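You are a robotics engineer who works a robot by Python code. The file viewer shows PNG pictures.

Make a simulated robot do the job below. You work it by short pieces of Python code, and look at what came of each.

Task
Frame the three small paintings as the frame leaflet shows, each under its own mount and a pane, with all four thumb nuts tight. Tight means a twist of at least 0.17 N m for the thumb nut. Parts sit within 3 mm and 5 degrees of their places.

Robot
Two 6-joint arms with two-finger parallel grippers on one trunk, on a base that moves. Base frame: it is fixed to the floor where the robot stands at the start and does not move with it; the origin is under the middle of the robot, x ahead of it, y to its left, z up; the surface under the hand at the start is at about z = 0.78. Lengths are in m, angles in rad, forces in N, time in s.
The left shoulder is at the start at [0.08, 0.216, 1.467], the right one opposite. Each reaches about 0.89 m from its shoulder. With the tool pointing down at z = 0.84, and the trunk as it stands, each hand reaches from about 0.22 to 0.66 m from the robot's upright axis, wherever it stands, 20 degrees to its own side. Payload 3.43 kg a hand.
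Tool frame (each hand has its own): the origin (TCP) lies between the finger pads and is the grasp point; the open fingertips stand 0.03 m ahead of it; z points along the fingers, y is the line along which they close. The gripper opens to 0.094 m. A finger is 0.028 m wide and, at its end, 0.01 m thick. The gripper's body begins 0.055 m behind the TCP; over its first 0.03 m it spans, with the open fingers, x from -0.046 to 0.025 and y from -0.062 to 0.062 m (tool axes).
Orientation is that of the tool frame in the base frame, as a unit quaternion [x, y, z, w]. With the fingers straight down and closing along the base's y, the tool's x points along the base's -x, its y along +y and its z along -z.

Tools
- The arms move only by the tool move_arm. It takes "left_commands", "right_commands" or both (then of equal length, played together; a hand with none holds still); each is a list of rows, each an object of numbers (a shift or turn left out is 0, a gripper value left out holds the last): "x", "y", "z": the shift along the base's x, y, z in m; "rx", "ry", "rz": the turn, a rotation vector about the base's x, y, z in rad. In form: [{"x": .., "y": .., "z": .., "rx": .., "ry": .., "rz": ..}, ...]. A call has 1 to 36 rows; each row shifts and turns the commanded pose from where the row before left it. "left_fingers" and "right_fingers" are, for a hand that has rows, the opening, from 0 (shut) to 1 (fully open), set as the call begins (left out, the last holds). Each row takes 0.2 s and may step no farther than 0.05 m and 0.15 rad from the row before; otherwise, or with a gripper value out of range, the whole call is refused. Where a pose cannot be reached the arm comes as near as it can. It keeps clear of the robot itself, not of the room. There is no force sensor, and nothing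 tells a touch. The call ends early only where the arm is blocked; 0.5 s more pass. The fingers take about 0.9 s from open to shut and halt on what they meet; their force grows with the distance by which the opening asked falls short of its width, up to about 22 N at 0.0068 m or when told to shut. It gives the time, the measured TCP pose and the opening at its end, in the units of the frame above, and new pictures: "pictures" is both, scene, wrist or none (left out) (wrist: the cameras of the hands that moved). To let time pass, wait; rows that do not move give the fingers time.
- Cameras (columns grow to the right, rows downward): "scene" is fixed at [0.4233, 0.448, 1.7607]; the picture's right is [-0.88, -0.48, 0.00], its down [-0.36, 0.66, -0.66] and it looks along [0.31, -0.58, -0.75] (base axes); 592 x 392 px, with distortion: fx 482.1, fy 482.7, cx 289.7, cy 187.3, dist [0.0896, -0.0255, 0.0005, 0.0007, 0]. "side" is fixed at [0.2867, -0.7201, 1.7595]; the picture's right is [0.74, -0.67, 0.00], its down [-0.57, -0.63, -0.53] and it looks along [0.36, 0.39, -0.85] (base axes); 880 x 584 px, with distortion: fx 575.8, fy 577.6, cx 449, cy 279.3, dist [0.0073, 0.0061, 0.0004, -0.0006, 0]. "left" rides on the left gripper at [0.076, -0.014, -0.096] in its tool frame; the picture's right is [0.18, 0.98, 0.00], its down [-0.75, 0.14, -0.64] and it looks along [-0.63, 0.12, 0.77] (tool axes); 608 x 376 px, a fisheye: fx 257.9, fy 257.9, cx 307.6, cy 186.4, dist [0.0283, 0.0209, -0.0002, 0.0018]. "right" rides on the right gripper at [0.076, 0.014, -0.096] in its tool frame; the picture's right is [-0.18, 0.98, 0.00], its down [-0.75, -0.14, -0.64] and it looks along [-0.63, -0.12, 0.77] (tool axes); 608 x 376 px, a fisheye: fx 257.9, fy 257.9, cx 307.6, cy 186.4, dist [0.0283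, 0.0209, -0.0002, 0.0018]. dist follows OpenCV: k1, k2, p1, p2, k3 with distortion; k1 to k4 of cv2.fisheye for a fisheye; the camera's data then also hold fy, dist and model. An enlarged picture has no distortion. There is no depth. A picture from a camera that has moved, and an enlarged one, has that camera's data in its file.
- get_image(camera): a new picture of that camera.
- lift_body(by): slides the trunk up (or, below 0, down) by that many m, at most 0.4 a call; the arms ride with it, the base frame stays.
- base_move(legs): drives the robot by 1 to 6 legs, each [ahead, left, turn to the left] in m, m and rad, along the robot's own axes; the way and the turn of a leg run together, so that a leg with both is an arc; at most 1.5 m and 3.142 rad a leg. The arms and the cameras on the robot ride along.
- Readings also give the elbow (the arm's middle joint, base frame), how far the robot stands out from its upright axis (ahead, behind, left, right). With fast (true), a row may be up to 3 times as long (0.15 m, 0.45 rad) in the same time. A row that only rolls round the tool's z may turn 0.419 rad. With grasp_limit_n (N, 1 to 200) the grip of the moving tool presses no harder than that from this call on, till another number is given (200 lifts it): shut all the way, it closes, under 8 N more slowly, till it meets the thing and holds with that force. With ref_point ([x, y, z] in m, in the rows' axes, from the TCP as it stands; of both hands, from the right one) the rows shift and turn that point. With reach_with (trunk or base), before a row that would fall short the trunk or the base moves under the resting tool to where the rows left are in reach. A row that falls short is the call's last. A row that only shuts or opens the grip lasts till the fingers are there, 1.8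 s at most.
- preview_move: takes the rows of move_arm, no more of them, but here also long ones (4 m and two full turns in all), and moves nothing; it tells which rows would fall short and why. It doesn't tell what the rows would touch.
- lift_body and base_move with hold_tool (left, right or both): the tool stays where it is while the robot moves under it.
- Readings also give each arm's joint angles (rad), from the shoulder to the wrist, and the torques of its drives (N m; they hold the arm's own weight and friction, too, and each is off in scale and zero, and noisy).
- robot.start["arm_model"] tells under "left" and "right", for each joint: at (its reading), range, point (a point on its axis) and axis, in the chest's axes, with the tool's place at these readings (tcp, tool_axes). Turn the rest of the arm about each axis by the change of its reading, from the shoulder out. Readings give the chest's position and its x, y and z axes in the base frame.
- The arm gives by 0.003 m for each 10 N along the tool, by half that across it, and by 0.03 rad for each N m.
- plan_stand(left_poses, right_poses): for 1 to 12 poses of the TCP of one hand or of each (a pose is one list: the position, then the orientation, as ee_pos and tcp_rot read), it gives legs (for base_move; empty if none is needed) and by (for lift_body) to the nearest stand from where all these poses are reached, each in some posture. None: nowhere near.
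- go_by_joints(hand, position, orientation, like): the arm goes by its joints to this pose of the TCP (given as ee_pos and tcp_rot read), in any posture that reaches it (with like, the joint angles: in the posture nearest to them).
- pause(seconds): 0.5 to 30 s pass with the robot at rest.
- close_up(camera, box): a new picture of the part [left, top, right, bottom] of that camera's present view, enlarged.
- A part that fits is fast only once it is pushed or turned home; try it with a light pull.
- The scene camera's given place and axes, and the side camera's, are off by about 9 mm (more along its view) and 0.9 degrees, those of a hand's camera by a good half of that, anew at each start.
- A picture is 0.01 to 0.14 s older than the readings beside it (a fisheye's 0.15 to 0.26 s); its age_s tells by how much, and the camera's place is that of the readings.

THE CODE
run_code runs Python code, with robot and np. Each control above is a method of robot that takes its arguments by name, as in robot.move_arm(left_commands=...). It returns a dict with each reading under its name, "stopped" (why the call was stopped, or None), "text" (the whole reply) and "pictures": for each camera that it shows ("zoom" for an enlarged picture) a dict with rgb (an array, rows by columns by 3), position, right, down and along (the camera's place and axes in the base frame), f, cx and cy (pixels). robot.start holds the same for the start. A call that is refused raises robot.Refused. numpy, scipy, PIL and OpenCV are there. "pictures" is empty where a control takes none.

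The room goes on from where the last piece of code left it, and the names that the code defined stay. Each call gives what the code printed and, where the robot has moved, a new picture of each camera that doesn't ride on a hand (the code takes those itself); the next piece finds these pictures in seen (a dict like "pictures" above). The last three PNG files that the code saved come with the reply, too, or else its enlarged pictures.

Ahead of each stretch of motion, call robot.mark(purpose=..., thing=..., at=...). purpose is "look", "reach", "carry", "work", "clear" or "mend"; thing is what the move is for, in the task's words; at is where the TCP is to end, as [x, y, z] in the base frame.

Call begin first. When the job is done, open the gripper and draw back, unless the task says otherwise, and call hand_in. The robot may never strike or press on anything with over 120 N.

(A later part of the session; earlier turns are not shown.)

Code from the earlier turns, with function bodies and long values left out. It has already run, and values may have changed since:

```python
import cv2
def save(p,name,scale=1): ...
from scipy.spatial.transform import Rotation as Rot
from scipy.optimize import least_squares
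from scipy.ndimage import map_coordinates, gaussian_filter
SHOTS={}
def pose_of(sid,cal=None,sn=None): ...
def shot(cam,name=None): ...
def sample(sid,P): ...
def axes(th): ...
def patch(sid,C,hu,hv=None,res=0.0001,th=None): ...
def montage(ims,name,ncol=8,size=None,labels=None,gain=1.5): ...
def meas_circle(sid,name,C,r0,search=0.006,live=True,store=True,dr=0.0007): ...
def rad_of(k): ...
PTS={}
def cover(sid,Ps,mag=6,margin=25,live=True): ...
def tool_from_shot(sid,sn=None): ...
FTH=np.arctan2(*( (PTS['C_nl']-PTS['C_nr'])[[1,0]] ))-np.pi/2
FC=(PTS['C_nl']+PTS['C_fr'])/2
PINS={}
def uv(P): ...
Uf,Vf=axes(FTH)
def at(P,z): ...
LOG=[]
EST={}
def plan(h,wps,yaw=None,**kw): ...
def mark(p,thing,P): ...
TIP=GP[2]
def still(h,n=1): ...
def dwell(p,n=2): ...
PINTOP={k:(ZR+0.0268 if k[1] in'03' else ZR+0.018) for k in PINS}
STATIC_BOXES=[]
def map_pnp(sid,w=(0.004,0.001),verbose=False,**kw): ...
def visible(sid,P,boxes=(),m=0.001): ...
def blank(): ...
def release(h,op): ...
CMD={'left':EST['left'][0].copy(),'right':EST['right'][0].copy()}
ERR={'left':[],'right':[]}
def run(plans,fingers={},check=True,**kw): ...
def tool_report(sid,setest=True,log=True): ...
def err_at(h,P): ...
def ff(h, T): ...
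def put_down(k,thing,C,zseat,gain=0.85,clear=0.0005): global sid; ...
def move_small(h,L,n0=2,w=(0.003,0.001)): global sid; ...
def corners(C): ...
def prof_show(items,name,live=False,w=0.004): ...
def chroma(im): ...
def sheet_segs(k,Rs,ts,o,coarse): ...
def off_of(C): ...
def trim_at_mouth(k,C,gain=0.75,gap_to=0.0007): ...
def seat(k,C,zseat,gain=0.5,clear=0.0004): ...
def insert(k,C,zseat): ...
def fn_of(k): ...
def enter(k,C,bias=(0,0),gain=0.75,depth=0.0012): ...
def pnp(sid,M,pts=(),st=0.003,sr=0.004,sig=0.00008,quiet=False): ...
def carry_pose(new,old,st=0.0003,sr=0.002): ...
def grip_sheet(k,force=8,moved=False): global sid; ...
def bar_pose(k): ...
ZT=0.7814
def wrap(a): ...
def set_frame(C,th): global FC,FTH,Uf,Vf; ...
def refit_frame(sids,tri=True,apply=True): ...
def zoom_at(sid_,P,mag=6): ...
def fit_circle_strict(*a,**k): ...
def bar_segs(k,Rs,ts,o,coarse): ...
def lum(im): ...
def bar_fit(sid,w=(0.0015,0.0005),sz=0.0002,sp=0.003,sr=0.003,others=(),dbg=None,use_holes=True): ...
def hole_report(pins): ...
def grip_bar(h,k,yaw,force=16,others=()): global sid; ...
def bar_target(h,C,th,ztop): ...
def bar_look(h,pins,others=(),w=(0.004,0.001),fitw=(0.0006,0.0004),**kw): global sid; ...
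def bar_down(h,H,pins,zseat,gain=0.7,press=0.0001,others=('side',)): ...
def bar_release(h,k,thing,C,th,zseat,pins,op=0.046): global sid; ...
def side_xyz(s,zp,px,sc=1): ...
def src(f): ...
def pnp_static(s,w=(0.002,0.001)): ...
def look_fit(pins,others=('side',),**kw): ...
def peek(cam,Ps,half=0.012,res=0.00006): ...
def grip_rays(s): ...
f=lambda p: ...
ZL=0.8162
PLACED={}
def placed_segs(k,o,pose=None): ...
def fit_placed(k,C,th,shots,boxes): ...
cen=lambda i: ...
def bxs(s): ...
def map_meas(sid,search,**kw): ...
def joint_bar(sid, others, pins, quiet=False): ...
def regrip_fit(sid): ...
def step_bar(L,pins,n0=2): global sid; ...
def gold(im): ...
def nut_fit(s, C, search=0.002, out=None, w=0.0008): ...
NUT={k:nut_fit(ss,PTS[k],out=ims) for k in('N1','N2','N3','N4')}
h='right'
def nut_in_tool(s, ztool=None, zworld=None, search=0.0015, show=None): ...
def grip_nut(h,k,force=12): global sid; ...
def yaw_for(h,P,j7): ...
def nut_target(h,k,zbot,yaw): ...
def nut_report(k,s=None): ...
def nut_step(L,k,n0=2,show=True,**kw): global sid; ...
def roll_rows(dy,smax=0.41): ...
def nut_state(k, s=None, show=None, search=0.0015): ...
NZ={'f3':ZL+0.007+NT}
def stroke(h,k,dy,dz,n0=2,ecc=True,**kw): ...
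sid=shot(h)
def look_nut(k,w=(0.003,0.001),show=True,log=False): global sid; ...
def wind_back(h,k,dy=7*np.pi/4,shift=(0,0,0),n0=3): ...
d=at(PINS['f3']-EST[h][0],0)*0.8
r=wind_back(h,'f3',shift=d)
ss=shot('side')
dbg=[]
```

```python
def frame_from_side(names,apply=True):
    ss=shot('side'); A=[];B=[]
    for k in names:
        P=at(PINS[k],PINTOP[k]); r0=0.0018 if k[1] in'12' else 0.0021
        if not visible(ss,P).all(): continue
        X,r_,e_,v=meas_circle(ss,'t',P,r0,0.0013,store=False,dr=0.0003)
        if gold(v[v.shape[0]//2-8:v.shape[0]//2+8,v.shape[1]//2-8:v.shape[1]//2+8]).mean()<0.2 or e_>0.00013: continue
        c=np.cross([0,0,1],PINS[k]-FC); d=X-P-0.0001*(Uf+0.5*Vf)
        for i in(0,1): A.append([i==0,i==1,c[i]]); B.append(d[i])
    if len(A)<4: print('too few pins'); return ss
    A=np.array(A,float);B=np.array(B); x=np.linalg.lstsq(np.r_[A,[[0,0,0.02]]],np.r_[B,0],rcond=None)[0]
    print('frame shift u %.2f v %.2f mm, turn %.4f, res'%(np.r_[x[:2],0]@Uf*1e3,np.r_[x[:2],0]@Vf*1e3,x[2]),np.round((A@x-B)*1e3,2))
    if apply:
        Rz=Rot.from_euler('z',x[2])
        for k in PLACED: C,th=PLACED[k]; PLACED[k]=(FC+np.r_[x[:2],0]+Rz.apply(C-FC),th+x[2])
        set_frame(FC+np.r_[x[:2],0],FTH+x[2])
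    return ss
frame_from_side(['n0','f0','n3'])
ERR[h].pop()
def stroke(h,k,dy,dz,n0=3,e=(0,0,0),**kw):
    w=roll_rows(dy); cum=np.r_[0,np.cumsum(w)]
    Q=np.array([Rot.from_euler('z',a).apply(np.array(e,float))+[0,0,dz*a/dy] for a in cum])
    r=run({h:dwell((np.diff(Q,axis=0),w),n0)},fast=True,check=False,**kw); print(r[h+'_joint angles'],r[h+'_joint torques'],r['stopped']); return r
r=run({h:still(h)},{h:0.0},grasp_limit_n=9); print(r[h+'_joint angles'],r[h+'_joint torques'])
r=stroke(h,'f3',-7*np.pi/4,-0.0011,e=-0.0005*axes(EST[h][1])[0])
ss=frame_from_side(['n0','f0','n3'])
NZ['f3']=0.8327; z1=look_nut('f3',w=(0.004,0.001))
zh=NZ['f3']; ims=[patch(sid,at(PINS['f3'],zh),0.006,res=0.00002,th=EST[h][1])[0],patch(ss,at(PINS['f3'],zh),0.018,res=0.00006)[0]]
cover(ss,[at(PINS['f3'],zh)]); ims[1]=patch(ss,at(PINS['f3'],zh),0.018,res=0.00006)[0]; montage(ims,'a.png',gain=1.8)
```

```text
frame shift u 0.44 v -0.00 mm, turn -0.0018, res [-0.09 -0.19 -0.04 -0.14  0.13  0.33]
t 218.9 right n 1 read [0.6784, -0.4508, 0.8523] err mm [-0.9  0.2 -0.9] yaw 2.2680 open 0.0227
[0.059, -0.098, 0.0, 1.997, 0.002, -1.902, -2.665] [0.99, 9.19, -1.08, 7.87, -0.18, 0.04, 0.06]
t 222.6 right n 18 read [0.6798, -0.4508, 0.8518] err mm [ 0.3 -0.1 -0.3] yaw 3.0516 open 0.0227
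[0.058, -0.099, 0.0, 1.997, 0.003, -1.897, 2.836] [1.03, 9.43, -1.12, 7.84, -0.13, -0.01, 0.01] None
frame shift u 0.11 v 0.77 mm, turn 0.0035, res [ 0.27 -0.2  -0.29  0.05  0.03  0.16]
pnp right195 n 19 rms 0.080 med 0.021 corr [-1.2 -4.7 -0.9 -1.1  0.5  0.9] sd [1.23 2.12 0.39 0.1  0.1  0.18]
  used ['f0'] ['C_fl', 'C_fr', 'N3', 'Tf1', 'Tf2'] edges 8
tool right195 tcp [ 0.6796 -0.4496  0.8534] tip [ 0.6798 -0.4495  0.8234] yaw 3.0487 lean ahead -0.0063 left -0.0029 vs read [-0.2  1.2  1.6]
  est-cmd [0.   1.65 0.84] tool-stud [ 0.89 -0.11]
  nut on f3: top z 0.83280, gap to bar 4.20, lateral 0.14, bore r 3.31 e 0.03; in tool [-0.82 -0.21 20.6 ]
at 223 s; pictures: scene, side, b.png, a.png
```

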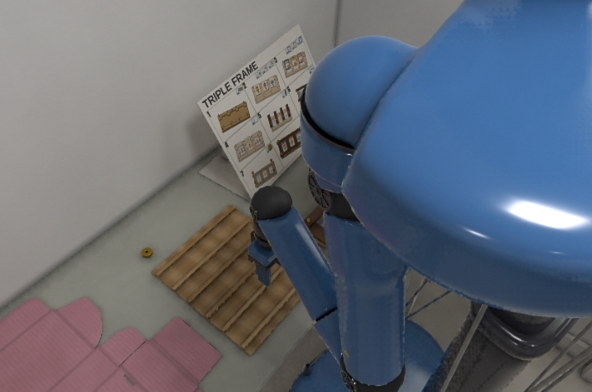

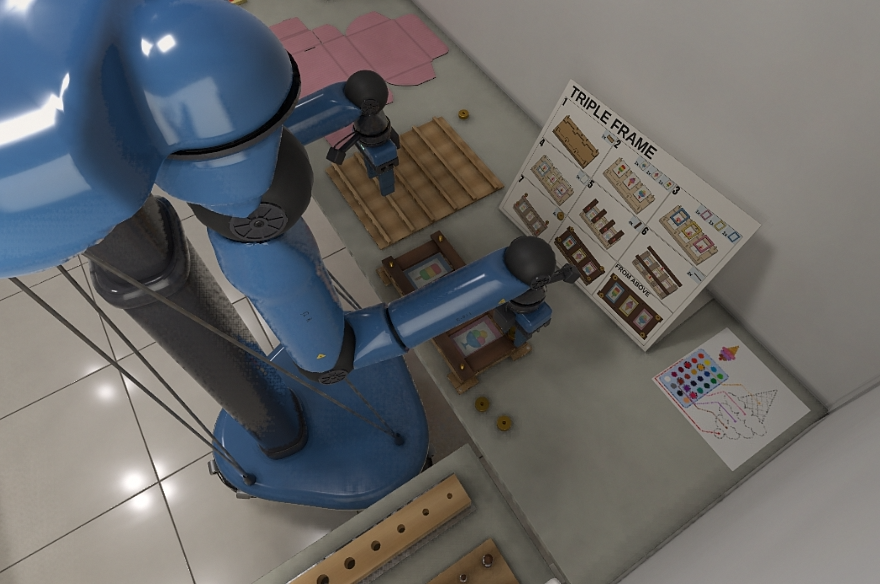

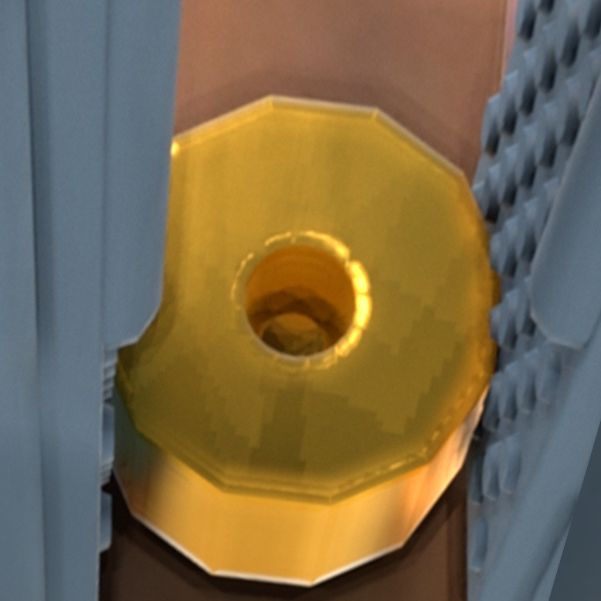

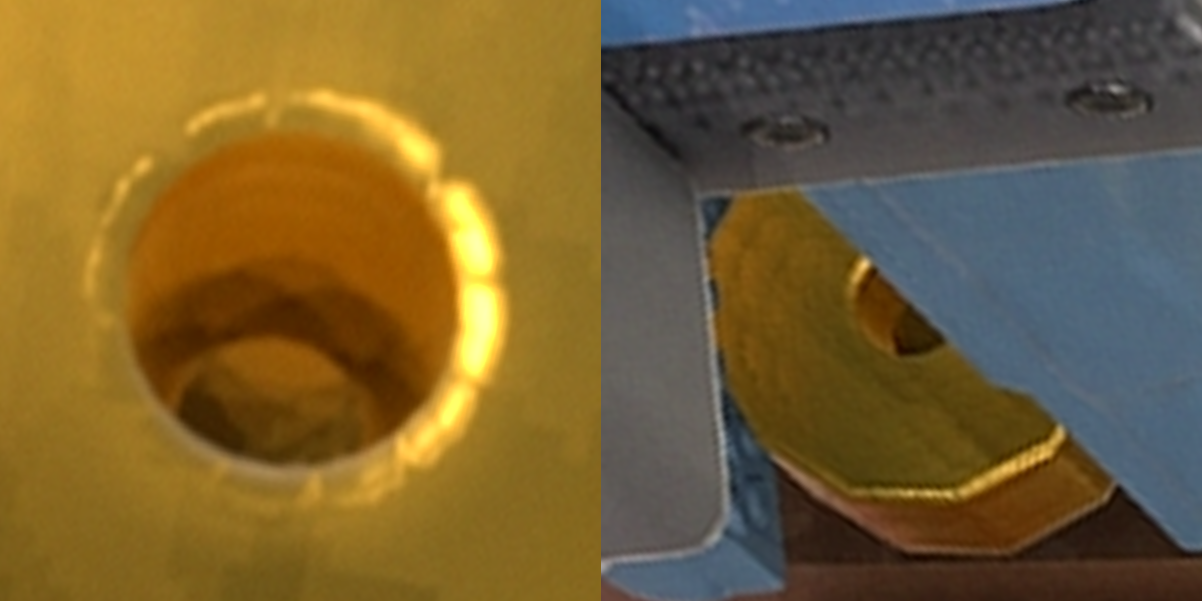

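```python
def tip_depth(s,k,show=None,guess=None):
    # depth of the stud's tip under the nut's top, by its parallax in the bore
    C=at(PINS[k],NZ[k]); X,r_,e_,v=meas_circle(s,'n',C,0.0033,0.0015,store=False,dr=0.0003); o=pose_of(s)[1]
    a0=np.arctan2(*(X-o)[1::-1]); tn=np.linalg.norm((X-o)[:2])/(o[2]-X[2]); res=0.00002
    im,P=patch(s,X,0.005,res=res,th=a0); g=np.log(im+10); g=np.stack([gaussian_filter(g[...,i],2.5) for i in range(3)],-1); gy,gx=np.gradient(g,axis=(0,1)); n=im.shape[0]//2
    an=np.linspace(-np.pi,np.pi,120,endpoint=False); best=[]
    for sd in np.arange(-0.0008,0.0042,0.00002):
        if guess is not None and abs(sd/tn-guess)>0.0009: continue
        for lt in np.arange(-0.0003,0.00031,0.00004):
            for r0 in(0.00195,0.00202):
                x=lt+r0*np.sin(an); y=sd-r0*np.cos(an); ok=np.hypot(x,y)<0.003
                if ok.sum()<15: continue
                ii=np.rint(n+y[ok]/res).astype(int); jj=np.rint(n+x[ok]/res).astype(int)
                m=np.sqrt(((gx[ii,jj]*np.sin(an[ok])[:,None]-gy[ii,jj]*np.cos(an[ok])[:,None])**2).sum(-1)); best.append((np.sqrt(m).mean(),sd,lt,r0))
    sc,sd,lt,r0=max(best); d=sd/tn; v=im.copy()
    for a in an[::6]: cv2.circle(v,(int(n+(lt+r0*np.sin(a))/res),int(n+(sd-r0*np.cos(a))/res)),2,(0,255,0),-1)
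    if show is not None: show.append(v)
    print('  tip %.2f mm under the top (lateral %.2f)'%(d*1e3,lt*1e3)); return d
ims=[]; D=[tip_depth('right190','f3',ims),tip_depth(sid,'f3',ims)]
def cycle(h,k,dy=-7*np.pi/4,back=7*np.pi/4,force=9,shift=(0,0,0),ims=None,guess=None,op=0.033):
    global sid
    release(h,op); wind_back(h,k,back,shift=shift,n0=0)
    run({h:still(h)},{h:0.0},grasp_limit_n=force)
    r=stroke(h,k,dy,dy/(2*np.pi)*0.00102,n0=2); NZ[k]+=dy/(2*np.pi)*0.001
    sid=shot(h); map_pnp(sid,w=(0.004,0.001)); tool_report(sid,log=False); nut_state(k)
    return tip_depth(sid,k,ims,guess)
for i in range(3):
    D.append(cycle(h,'f3',ims=ims,guess=D[-1]-0.000875))
    if D[-1]<0.0016: break
montage(ims,'a.png',5,(360,360),gain=1.8); print(np.round(np.array(D)*1e3,2))
```

```text
tip 4.84 mm under the top (lateral -0.02)
  tip 4.07 mm under the top (lateral 0.10)
t 224.1 right n 1 read [0.6799, -0.4506, 0.8518] err mm [ 0.1 -1.1 -1.6] yaw 3.0516 open 0.0329
t 227.5 right n 15 read [0.6794, -0.4506, 0.852] err mm [-0.4 -1.1 -1.4] yaw 2.2706 open 0.0329
[0.058, -0.099, 0.0, 1.995, 0.0, -1.895, -2.669] [1.14, 8.51, -1.17, 6.96, -0.21, -0.01, 0.06] None
t 228.8 right n 1 read [0.6804, -0.4522, 0.8525] err mm [ 0.6 -2.7 -0.9] yaw 2.2724 open 0.023
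t 232.3 right n 17 read [0.6788, -0.4515, 0.8506] err mm [-1.  -2.  -1.9] yaw 3.0556 open 0.023
[0.056, -0.101, 0.0, 1.997, 0.0, -1.892, 2.831] [0.32, 6.45, -1.15, 6.81, 0.19, -0.32, -0.01] None
pnp right196 n 19 rms 0.201 med 0.048 corr [-5.6 -7.6 16.8 -1.5  0.5  1.3] sd [1.03 1.86 0.48 0.08 0.11 0.15]
  used ['f0'] ['C_fl', 'C_fr', 'N3', 'Tf1', 'Tf2'] edges 8
tool right196 tcp [ 0.6795 -0.4494  0.853 ] tip [ 0.6798 -0.4496  0.8231] yaw 3.0726 lean ahead -0.0119 left 0.0034 vs read [0.7 2.1 2.4]
  nut on f3: top z 0.83222, gap to bar 3.62, lateral 0.15, bore r 3.32 e 0.03; in tool [-0.82 -0.19 20.82]
  tip 3.23 mm under the top (lateral -0.02)
t 233.1 right n 1 read [0.6788, -0.4513, 0.8502] err mm [-1.  -1.7 -2.9] yaw 3.0556 open 0.0326
t 236.5 right n 15 read [0.6789, -0.4503, 0.8508] err mm [-0.9 -0.7 -2.3] yaw 2.2724 open 0.0326
[0.058, -0.101, 0.0, 1.993, 0.002, -1.89, -2.669] [1.29, 8.38, -1.23, 7.21, -0.09, 0.02, 0.06] None
t 237.8 right n 1 read [0.6804, -0.4512, 0.8505] err mm [ 0.6 -1.6 -2.6] yaw 2.2724 open 0.0228
t 241.4 right n 17 read [0.6791, -0.4511, 0.8498] err mm [-0.7 -1.5 -2.4] yaw 3.0476 open 0.0228
[0.058, -0.099, 0.0, 1.99, 0.002, -1.89, 2.838] [0.81, 7.34, -1.22, 5.95, -0.17, 0.0, 0.08] None
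pnp right197 n 19 rms 0.188 med 0.026 corr [-0.3 -4.5  5.8 -2.3 -1.   0.8] sd [1.03 1.72 0.47 0.08 0.11 0.15]
  used ['f0'] ['C_fl', 'C_fr', 'N3', 'Tf1', 'Tf2'] edges 8
tool right197 tcp [ 0.6793 -0.4495  0.8516] tip [ 0.6795 -0.4495  0.8216] yaw 3.0543 lean ahead -0.0058 left -0.0005 vs read [0.2 1.6 1.8]
  nut on f3: top z 0.83110, gap to bar 2.50, lateral 0.11, bore r 3.31 e 0.02; in tool [-0.52 -0.16 20.5 ]
  tip 2.21 mm under the top (lateral -0.02)
t 242.3 right n 1 read [0.6794, -0.4503, 0.8491] err mm [-0.1 -0.8 -2.5] yaw 3.0556 open 0.0331
t 245.8 right n 15 read [0.6799, -0.45, 0.8493] err mm [ 0.4 -0.5 -2.3] yaw 2.2751 open 0.0331
[0.054, -0.103, 0.0, 1.991, 0.0, -1.887, -2.669] [1.4, 8.17, -1.22, 6.9, -0.09, -0.16, 0.1] None
t 246.9 right n 1 read [0.6795, -0.4515, 0.8504] err mm [ 0.  -2.  -1.2] yaw 2.2751 open 0.0228
t 250.7 right n 17 read [0.6793, -0.4519, 0.8462] err mm [-0.2 -2.4 -4.5] yaw 3.0576 open 0.0242
[0.056, -0.101, 0.0, 1.983, 0.002, -1.887, 2.829] [0.64, 8.08, -1.15, 7.12, -0.25, 0.11, 0.07] None
pnp right198 n 20 rms 0.059 med 0.034 corr [ 0.3 -3.6  3.1 -0.6 -1.3  0.9] sd [1.03 1.71 0.35 0.07 0.08 0.15]
  used ['f0'] ['C_fl', 'C_fr', 'N3', 'Tf1', 'Tf2'] edges 9
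tool right198 tcp [ 0.679  -0.4495  0.8491] tip [ 0.6791 -0.4495  0.8191] yaw 3.0578 lean ahead -0.0012 left -0.0022 vs read [-0.3  2.4  2.9]
  nut on f3: top z 0.83079, gap to bar 2.19, lateral 0.22, bore r 3.33 e 0.02; in tool [-0.14 -0.21 18.27]
  tip 1.57 mm under the top (lateral 0.02)
[4.84 4.07 3.23 2.21 1.57]
at 251 s; pictures: scene, side, a.png
```

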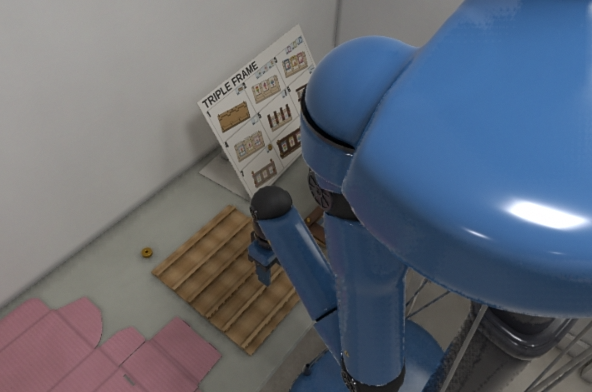

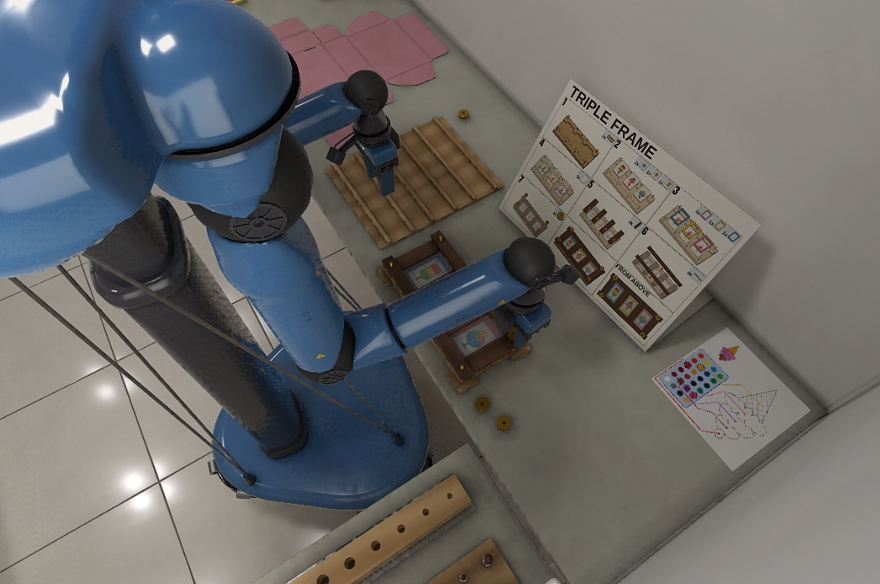

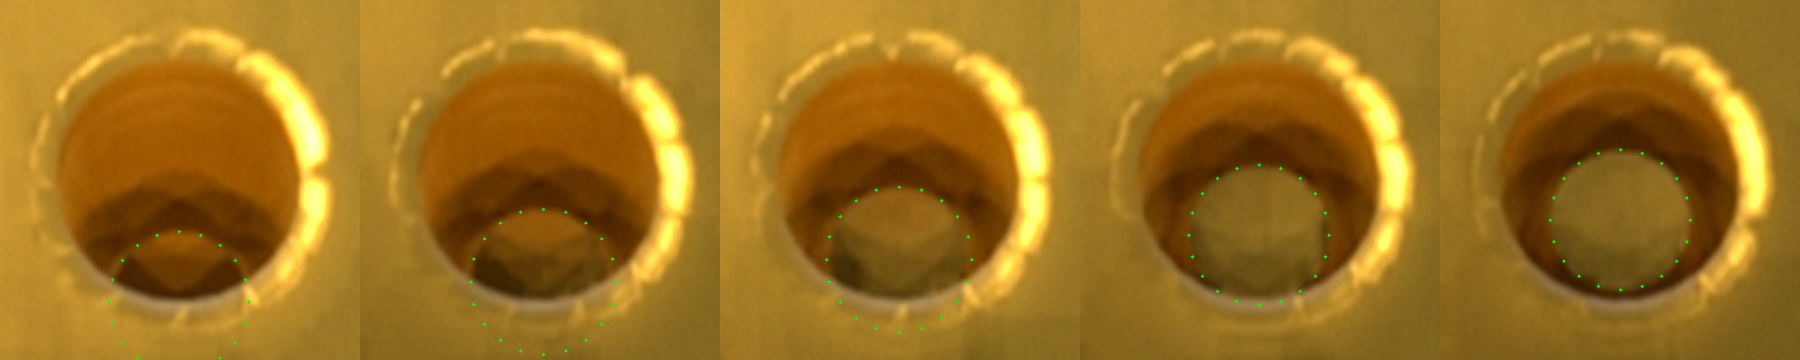

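```python
ss=frame_from_side(['n0','f0','n3']); print(CMD[h],EST[h])
P=at(PINS['f3'],0.8305); cover(ss,[P]); sl=shot('left')
ims=[patch(s,at(PINS['f3'],z),0.02,res=0.00008,th=3.055)[0] for s,z in(('right196',0.8322),('right197',0.8311),(sid,0.8305))]
cover(sid,[P+0.016*d for d in(Uf,-Uf,Vf,-Vf)]); ims[2]=patch(sid,P,0.02,res=0.00008,th=3.055)[0]
montage(ims,'a.png',3,gain=1.8)
z=robot.close_up(camera='side',box=[480,310,560,370]); save(z['pictures']['zoom'],'b.png',1)
for e in LOG[-8:]: print(e if isinstance(e,str) else {k:e[k] for k in e if k in('t','right_joint torques','right_opening')} if isinstance(e,dict) else type(e))
```

```text
frame shift u 0.13 v 0.14 mm, turn -0.0030, res [ 0.02 -0.11 -0.08 -0.06  0.06  0.17]
[ 0.6798 -0.4512  0.8499] [array([ 0.6791, -0.4495,  0.8491]), np.float64(3.057763177807401)]
{'t': 233.1, 'right_opening': 0.0326, 'right_joint torques': [0.88, 7.94, -1.09, 7.05, -0.17, -0.04, 0.04]}
{'t': 236.5, 'right_opening': 0.0326, 'right_joint torques': [1.29, 8.38, -1.23, 7.21, -0.09, 0.02, 0.06]}
{'t': 237.8, 'right_opening': 0.0228, 'right_joint torques': [1.21, 7.75, -1.16, 7.02, -0.07, 0.01, 0.07]}
{'t': 241.4, 'right_opening': 0.0228, 'right_joint torques': [0.81, 7.34, -1.22, 5.95, -0.17, 0.0, 0.08]}
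{'t': 242.3, 'right_opening': 0.0331, 'right_joint torques': [0.98, 7.75, -1.1, 7.25, -0.14, -0.04, 0.01]}
{'t': 245.8, 'right_opening': 0.0331, 'right_joint torques': [1.4, 8.17, -1.22, 6.9, -0.09, -0.16, 0.1]}
{'t': 246.9, 'right_opening': 0.0228, 'right_joint torques': [0.94, 7.55, -1.07, 7.22, -0.15, 0.06, 0.07]}
{'t': 250.7, 'right_opening': 0.0242, 'right_joint torques': [0.64, 8.08, -1.15, 7.12, -0.25, 0.11, 0.07]}
at 251 s; pictures: a.png, b.png
```

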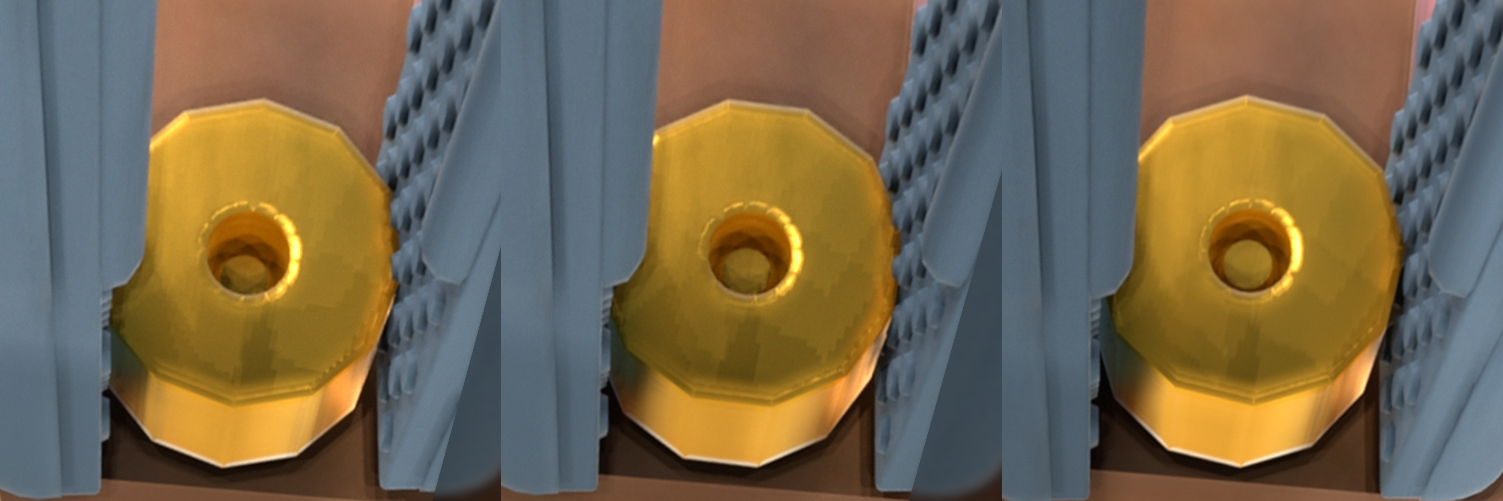

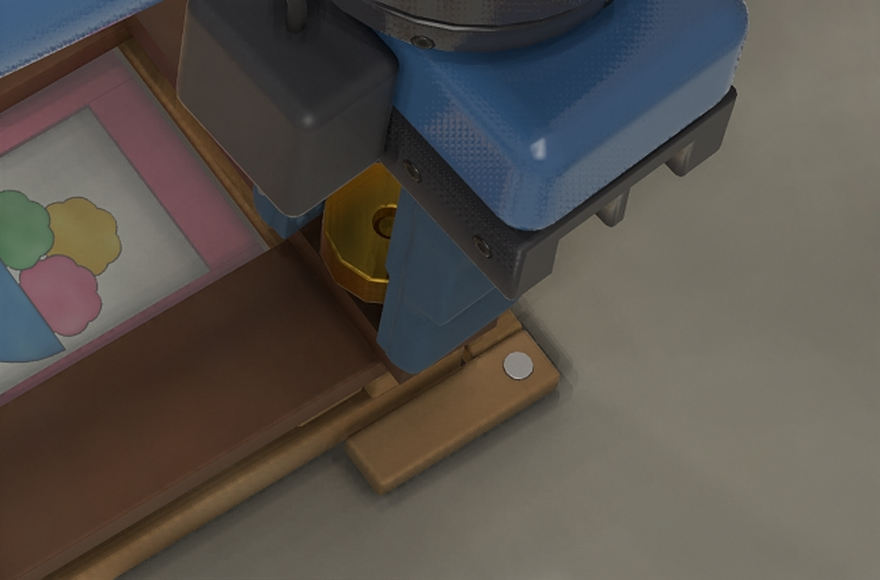

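```python
def nut_angle(s,k):
    # direction of the twelve-sided outline's flats, from the far edge between the fingers
    C=at(PINS[k],NZ[k]); X,r_,e_,v=meas_circle(s,'n',C,0.0033,0.0015,store=False,dr=0.0003); o=pose_of(s)[1]
    a0=np.arctan2(*(X-o)[1::-1]); an=a0+np.linspace(-0.75,0.75,120); rr=np.arange(0.0112,0.0134,0.00002)
    P=X+rr[None,:,None]*np.stack([np.cos(an),np.sin(an),0*an],1)[:,None,:]; cover(s,[P[0,-1],P[60,-1],P[-1,-1]],margin=5)
    im=sample(s,P); g=np.gradient(gaussian_filter(gold(im),(0.7,3)),axis=1); R_=rr[g.argmin(1)]
    best=min((least_squares(lambda x:np.r_[(x[0]/np.cos((an-x[1]+np.pi/12)%(np.pi/6)-np.pi/12)+x[2]*np.sin(an-a0)-R_)*1e4,x[2]*1e4],[0.0121,p,0],loss='cauchy',f_scale=0.3,x_scale=[1e-3,0.1,1e-3]) for p in np.arange(6)*np.pi/36),key=lambda s:s.cost)
    R,t=tool_from_shot(s); y=np.arctan2(-R[0,1],R[1,1]); w6=lambda a:(a+np.pi/12)%(np.pi/6)-np.pi/12
    print('  flats at %.1f deg (mod 30), to the tool %.1f deg, res %.3f'%(np.degrees(best.x[1]%(np.pi/6)),np.degrees(w6(best.x[1]-y)),np.median(np.abs(best.fun))*0.1)); return best.x[1]%(np.pi/6)
NZ['f3']=0.8305
nut_angle('right197','f3'); nut_angle(sid,'f3')
release(h,0.033); wind_back(h,'f3',np.radians(293.5),shift=(0,0,0.0006),n0=0)
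r=run({h:still(h)},{h:0.0},grasp_limit_n=18); print(r[h+'_joint angles'],r[h+'_joint torques'])
def tight_step(k,dy,n=1):
    global sid
    r=run({h:dwell((np.zeros((n,3)),np.full(n,dy/n)),2)},check=False); print('   ',r[h+'_joint angles'],r[h+'_joint torques'])
    sid=shot(h); map_pnp(sid,w=(0.004,0.001)); nut_angle(sid,k); return r[h+'_joint torques'][6]
sid=shot(h); map_pnp(sid,w=(0.004,0.001)); nut_angle(sid,'f3')
tq=tight_step('f3',-0.05)
montage([patch(sid,at(PINS['f3'],NZ['f3']),0.02,res=0.00008,th=EST[h][1])[0]],'a.png',gain=1.8)
```

```text
flats at 18.6 deg (mod 30), to the tool -6.4 deg, res 0.026
  flats at 11.3 deg (mod 30), to the tool -13.9 deg, res 0.023
t 251.5 right n 1 read [0.6794, -0.452, 0.846] err mm [ 0.3 -2.5 -3.1] yaw 3.0576 open 0.0333
t 254.8 right n 14 read [0.6799, -0.4511, 0.8481] err mm [ 0.8 -1.6 -1.6] yaw 1.8946 open 0.0333
[0.059, -0.099, 0.0, 1.984, 0.003, -1.89, -2.292] [0.61, 8.33, -1.18, 6.78, -0.19, 0.02, 0.09] None
t 255.7 right n 1 read [0.6787, -0.4511, 0.8482] err mm [-0.4 -1.6 -1.5] yaw 1.8918 open 0.0226
[0.054, -0.103, 0.0, 1.988, -0.002, -1.883, -2.288] [0.93, 7.49, -1.13, 7.23, -0.14, 0.0, 0.07]
pnp right201 n 16 rms 0.088 med 0.052 corr [ 2.   0.8  0.9 -1.8  0.4  0.6] sd [1.15 1.65 0.69 0.11 0.13 0.2 ]
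  used ['n3'] ['C_fr', 'C_nr', 'N2', 'N3', 'Tn3'] edges 5
  flats at 11.6 deg (mod 30), to the tool -6.8 deg, res 0.010
t 256.4 right n 3 read [0.6787, -0.4511, 0.8482] err mm [-0.4 -1.6 -1.5] yaw 1.8502 open 0.0226
    [0.054, -0.103, 0.0, 1.988, -0.002, -1.883, -2.244] [1.16, 7.54, -1.21, 7.25, -0.2, 0.08, 0.26]
pnp right202 n 14 rms 0.062 med 0.026 corr [ 6.5 -1.3  2.1 -0.9 -0.9  1. ] sd [1.2  1.71 0.75 0.11 0.13 0.21]
  used ['n3'] ['C_fr', 'C_nr', 'N2', 'N3', 'Tn3'] edges 3
  flats at 9.7 deg (mod 30), to the tool -6.4 deg, res 0.008
at 256 s; pictures: scene, side, a.png
```

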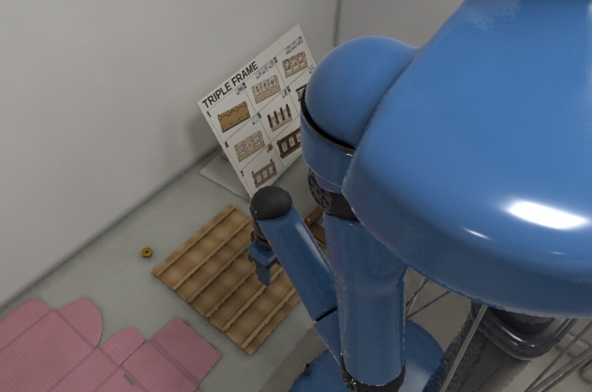

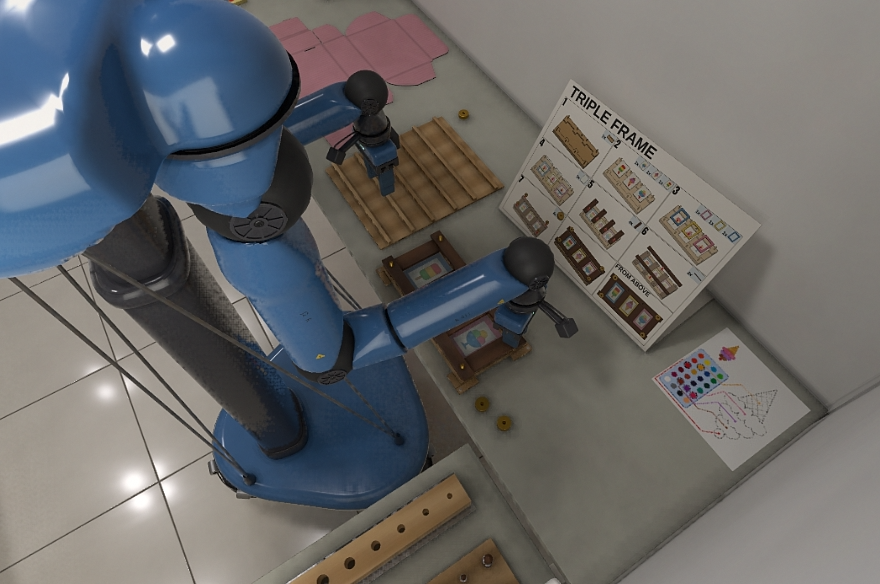

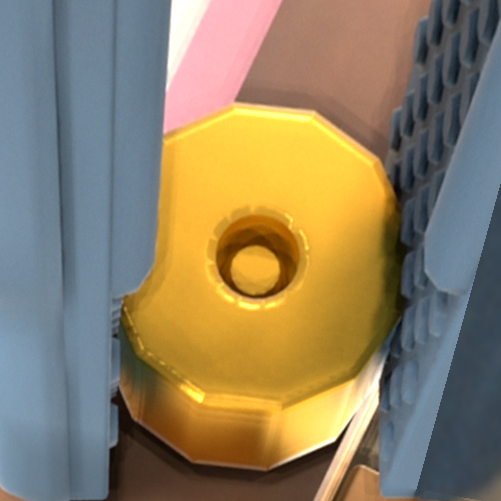

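```python
tq=tight_step('f3',-0.08)
blank()
```

```text
t 257.1 right n 3 read [0.6787, -0.4511, 0.8482] err mm [-0.4 -1.6 -1.5] yaw 1.7649 open 0.0226
    [0.054, -0.103, 0.0, 1.988, -0.003, -1.883, -2.161] [1.18, 7.74, -1.2, 7.09, -0.15, 0.09, 0.33]
pnp right203 n 12 rms 0.064 med 0.054 corr [ 7.  -1.9  9.8 -1.1  1.2  1.2] sd [2.56 2.15 0.97 0.14 0.17 0.25]
  used ['n3'] ['C_fr', 'C_nr', 'N2', 'Tn3'] edges 3
  flats at 5.9 deg (mod 30), to the tool -5.8 deg, res 0.009
at 257 s; pictures: scene, side, z.png
```

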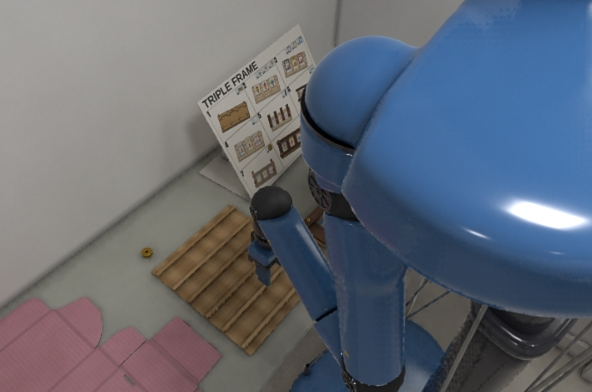

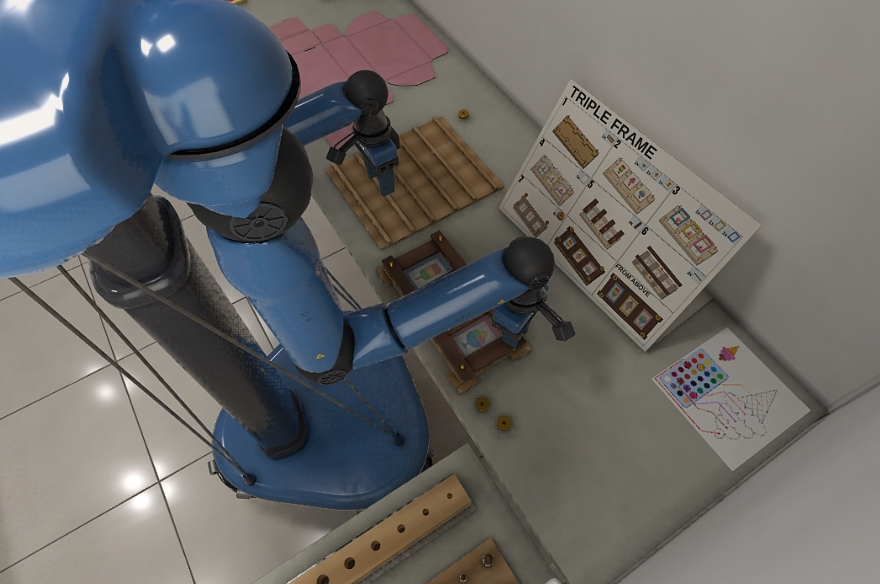

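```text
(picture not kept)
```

```python
tq=tight_step('f3',-0.05)
blank()
```

```text
t 257.8 right n 3 read [0.6787, -0.4511, 0.8482] err mm [-0.4 -1.6 -1.5] yaw 1.7237 open 0.0226
    [0.052, -0.103, 0.0, 1.988, -0.003, -1.883, -2.119] [1.27, 8.26, -1.2, 6.72, -0.11, -0.25, 0.34]
pnp right204 n 12 rms 0.067 med 0.067 corr [ 5.4 -0.9  1.2 -0.4  0.2  0.9] sd [2.76 1.88 0.88 0.13 0.17 0.22]
  used ['n3'] ['C_fr', 'C_nr', 'N2', 'Tn3'] edges 3
  flats at 3.7 deg (mod 30), to the tool -5.2 deg, res 0.008
at 258 s; pictures: scene, side, z.png
```

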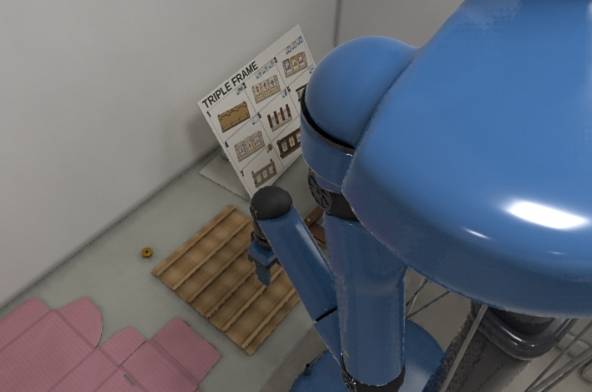

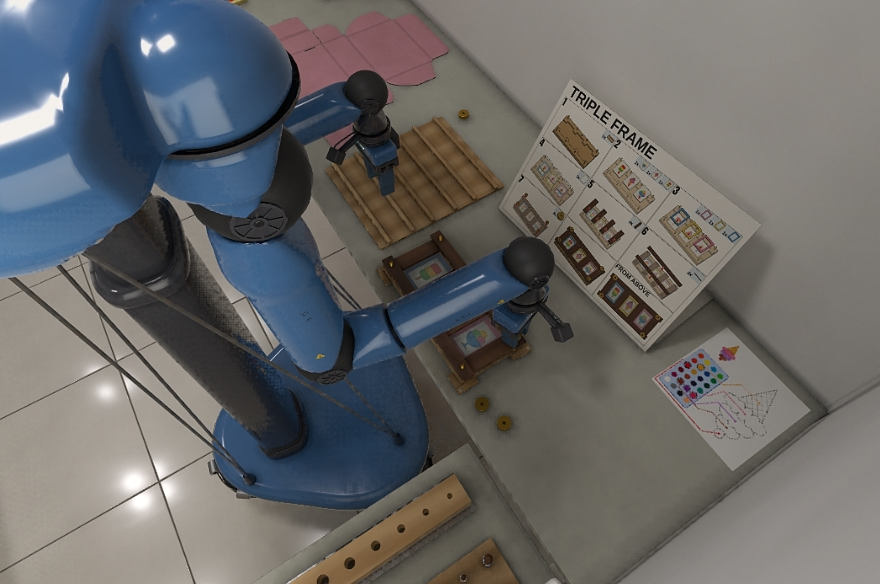

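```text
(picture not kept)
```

```python
mark('clear','thumb nut',EST[h][0])
r=release(h,0.036); print(r[h+'_joint angles'],r[h+'_joint torques'])
sid=shot(h); map_pnp(sid,w=(0.004,0.001)); tool_report(sid,log=False); FINAL={'f3':(nut_angle(sid,'f3'),tip_depth(sid,'f3',guess=0.0015))}
print(CMD[h],EST[h]); ss=frame_from_side(['n0','f0','n3'])
blank()
```

```text
t 258.6 right n 1 read [0.6788, -0.4512, 0.8479] err mm [-0.3 -1.7 -1.8] yaw 1.7165 open 0.0365
[0.052, -0.103, 0.0, 1.986, -0.003, -1.881, -2.11] [0.97, 7.67, -1.15, 7.07, -0.15, -0.09, 0.1]
pnp right205 n 15 rms 0.146 med 0.069 corr [ 3.8 -2.   1.7 -1.5  1.9 -0.5] sd [2.46 1.73 0.98 0.18 0.14 0.2 ]
  used ['n3'] ['C_fr', 'C_nr', 'N2', 'Tf2', 'Tn3'] edges 4
tool right205 tcp [ 0.6794 -0.4496  0.8492] tip [ 0.6794 -0.4497  0.8192] yaw 1.7176 lean ahead -0.0014 left -0.0005 vs read [0.6 1.6 1.3]
  flats at 3.4 deg (mod 30), to the tool -5.0 deg, res 0.010
  tip 1.52 mm under the top (lateral -0.02)
[ 0.6798 -0.4512  0.8505] [array([ 0.6794, -0.4497,  0.8492]), np.float64(1.7176077611145453)]
frame shift u 0.27 v 0.20 mm, turn 0.0024, res [ 0.03 -0.15 -0.08 -0.03  0.05  0.18]
at 259 s; pictures: scene, side, z.png
```

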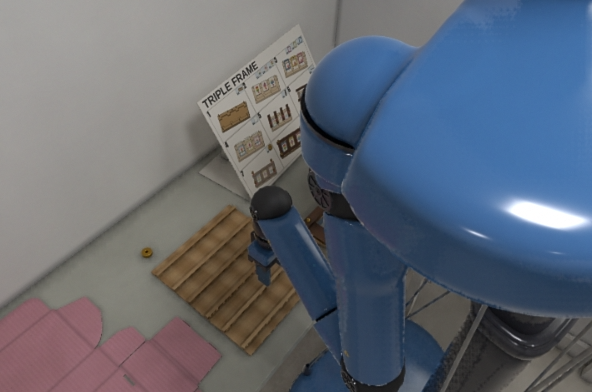

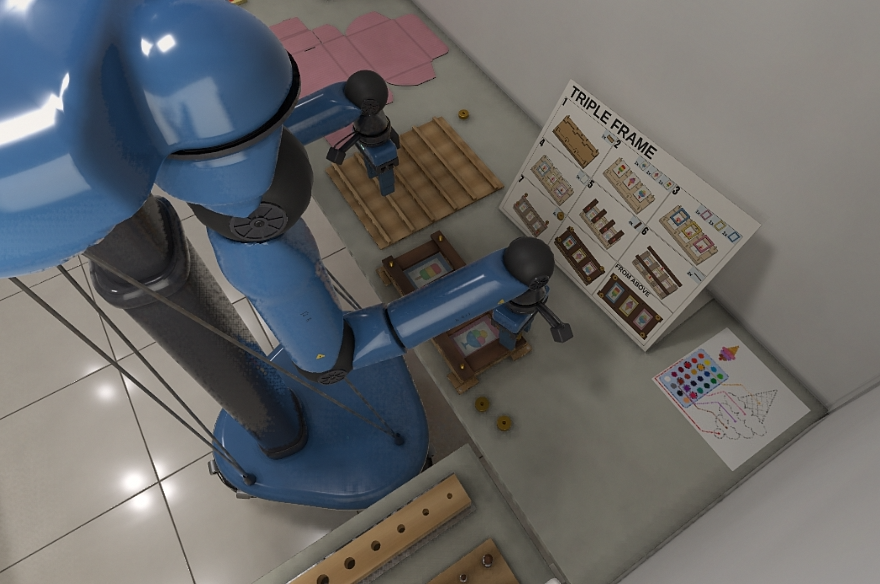

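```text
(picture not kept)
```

```python
CMD[h]=CMD[h]+np.array([0,0,-0.002])
STATIC_BOXES.append((PINS['f3'].copy(),0,0.0125,0.0125,ZL,0.8305))
cN,aN=NUT['N2']; yN=aN+np.pi/8+2*np.pi/4; p0=EST[h][0].copy()
G=ff(h,at(cN,ZT+0.003+TIP)); print(G,yN,uv(G),err_at(h,G),yaw_for(h,cN,-2.95))
mark('reach','thumb nut',G)
pl=dwell(plan(h,[at(p0,0.873),at(G,0.873),G],yN,rad=[(0.012,0.025),(0.04,0.03)],s0=0.008,s1=0.002,yspan=(0.15,0.74)))
Q=p0+np.cumsum(pl[0],0); print(np.c_[[uv(q) for q in Q],Q[:,2]-TIP,EST[h][1]+np.cumsum(pl[1])].round(3))
r=run({h:pl})
sid=shot(h); map_pnp(sid); tool_report(sid); print((EST[h][0]-cN)@np.array(axes(yN)).T*1e3, r['right_joint angles'],ERR[h][-1])
save(SHOTS[sid]['pic'],'a.png',2)
```

```text
[ 0.5565 -0.4957  0.8133] 2.1198332279614633 [ 0.6389 -0.3836] [-0.001   0.0018  0.0017] 2.1650875237725042
[[ 0.751 -0.316  0.83   1.718]
 [ 0.74  -0.322  0.842  1.72 ]
 [ 0.711 -0.34   0.843  1.822]
 [ 0.687 -0.355  0.843  1.946]
 [ 0.66  -0.371  0.842  2.069]
 [ 0.64  -0.383  0.824  2.12 ]
 [ 0.639 -0.384  0.807  2.12 ]
 [ 0.639 -0.384  0.796  2.12 ]
 [ 0.639 -0.384  0.79   2.12 ]
 [ 0.639 -0.384  0.786  2.12 ]
 [ 0.639 -0.384  0.783  2.12 ]
 [ 0.639 -0.384  0.783  2.12 ]
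 [ 0.639 -0.384  0.783  2.12 ]]
t 261.3 right n 13 read [0.5561, -0.4957, 0.8118] err mm [-0.4 -0.  -1.5] yaw 2.1150 open 0.0365
pnp right207 n 15 rms 0.126 med 0.060 corr [2.4 1.5 3.1 0.8 0.1 1.5] sd [0.99 1.07 0.8  0.07 0.14 0.17]
  used [] ['C_fr', 'C_nr', 'N2', 'N3', 'Tf2'] edges 5
tool right207 tcp [ 0.5565 -0.4957  0.8127] tip [ 0.5565 -0.4956  0.7827] yaw 2.1183 lean ahead 0.0030 left 0.0003 vs read [0.4 0.  0.9]
[-0.5333 -0.3411] [0.45, -0.335, 0.0, 2.073, 0.002, -1.738, -2.908] (array([ 0.5565, -0.4956,  0.8127]), array([-0.0004,  0.0016,  0.    ]))
at 261 s; pictures: scene, side, a.png
```

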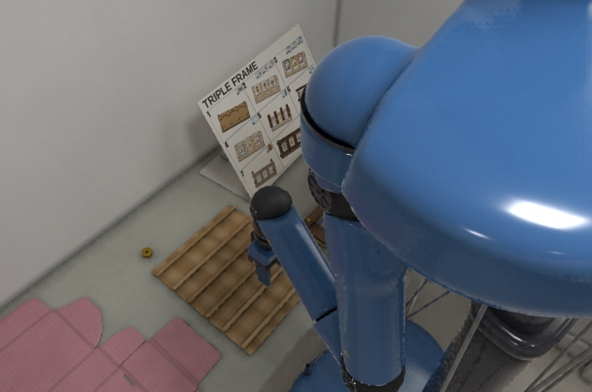

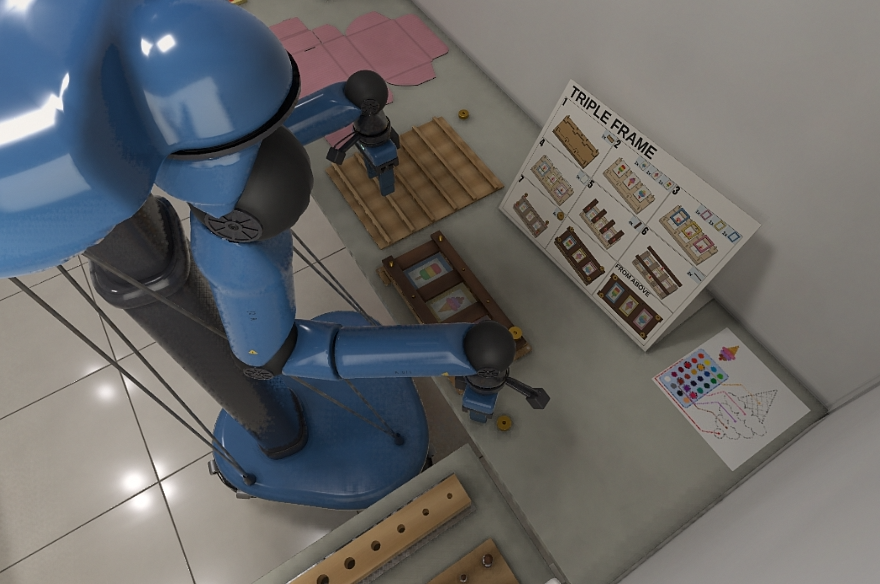

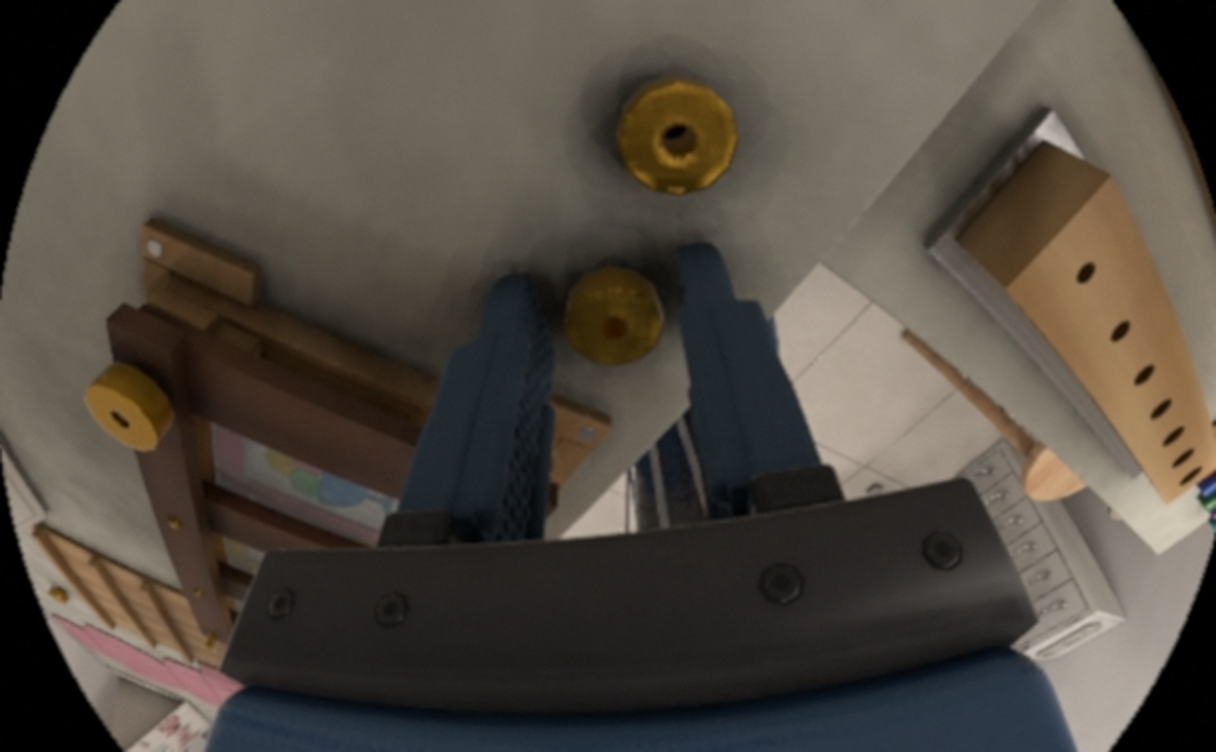

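```python
print([ (e['t'],e['chest position'][2]) for e in LOG[-40::3]])
z=robot.close_up(camera='right',box=[20,160,120,250]); save(z['pictures']['zoom'],'c.png',1)
grip_nut(h,'N2')
```

```text
[(187.9, 1.3541), (194.3, 1.3541), (197.8, 1.3542), (202.6, 1.3541), (206.9, 1.3541), (212.6, 1.3541), (218.9, 1.3541), (227.5, 1.3541), (233.1, 1.3541), (241.4, 1.3542), (246.9, 1.3541), (254.8, 1.3541), (257.1, 1.3541), (261.3, 1.3541)]
t 262.5 right n 1 read [0.556, -0.4957, 0.8115] err mm [-0.5 -0.1 -1.2] yaw 2.1150 open 0.0241
pnp right208 n 11 rms 0.025 med 0.022 corr [ 2.  -1.9  2.6  0.2  0.2  1.9] sd [0.81 1.58 0.64 0.08 0.07 0.2 ]
  used [] ['C_fr', 'N3', 'Tf2'] edges 5
tool right208 tcp [ 0.556  -0.4956  0.8128] tip [ 0.556  -0.4956  0.7828] yaw 2.1177 lean ahead 0.0015 left -0.0018 vs read [-0.   0.1  1.3]
  nut in tool [-0.61 -0.14 19.02] r 3.31 e 0.04
[1.07, 4.17, -1.2, 7.27, -0.15, -0.06, 0.05]
at 263 s; pictures: scene, side, c.png, a.png
```

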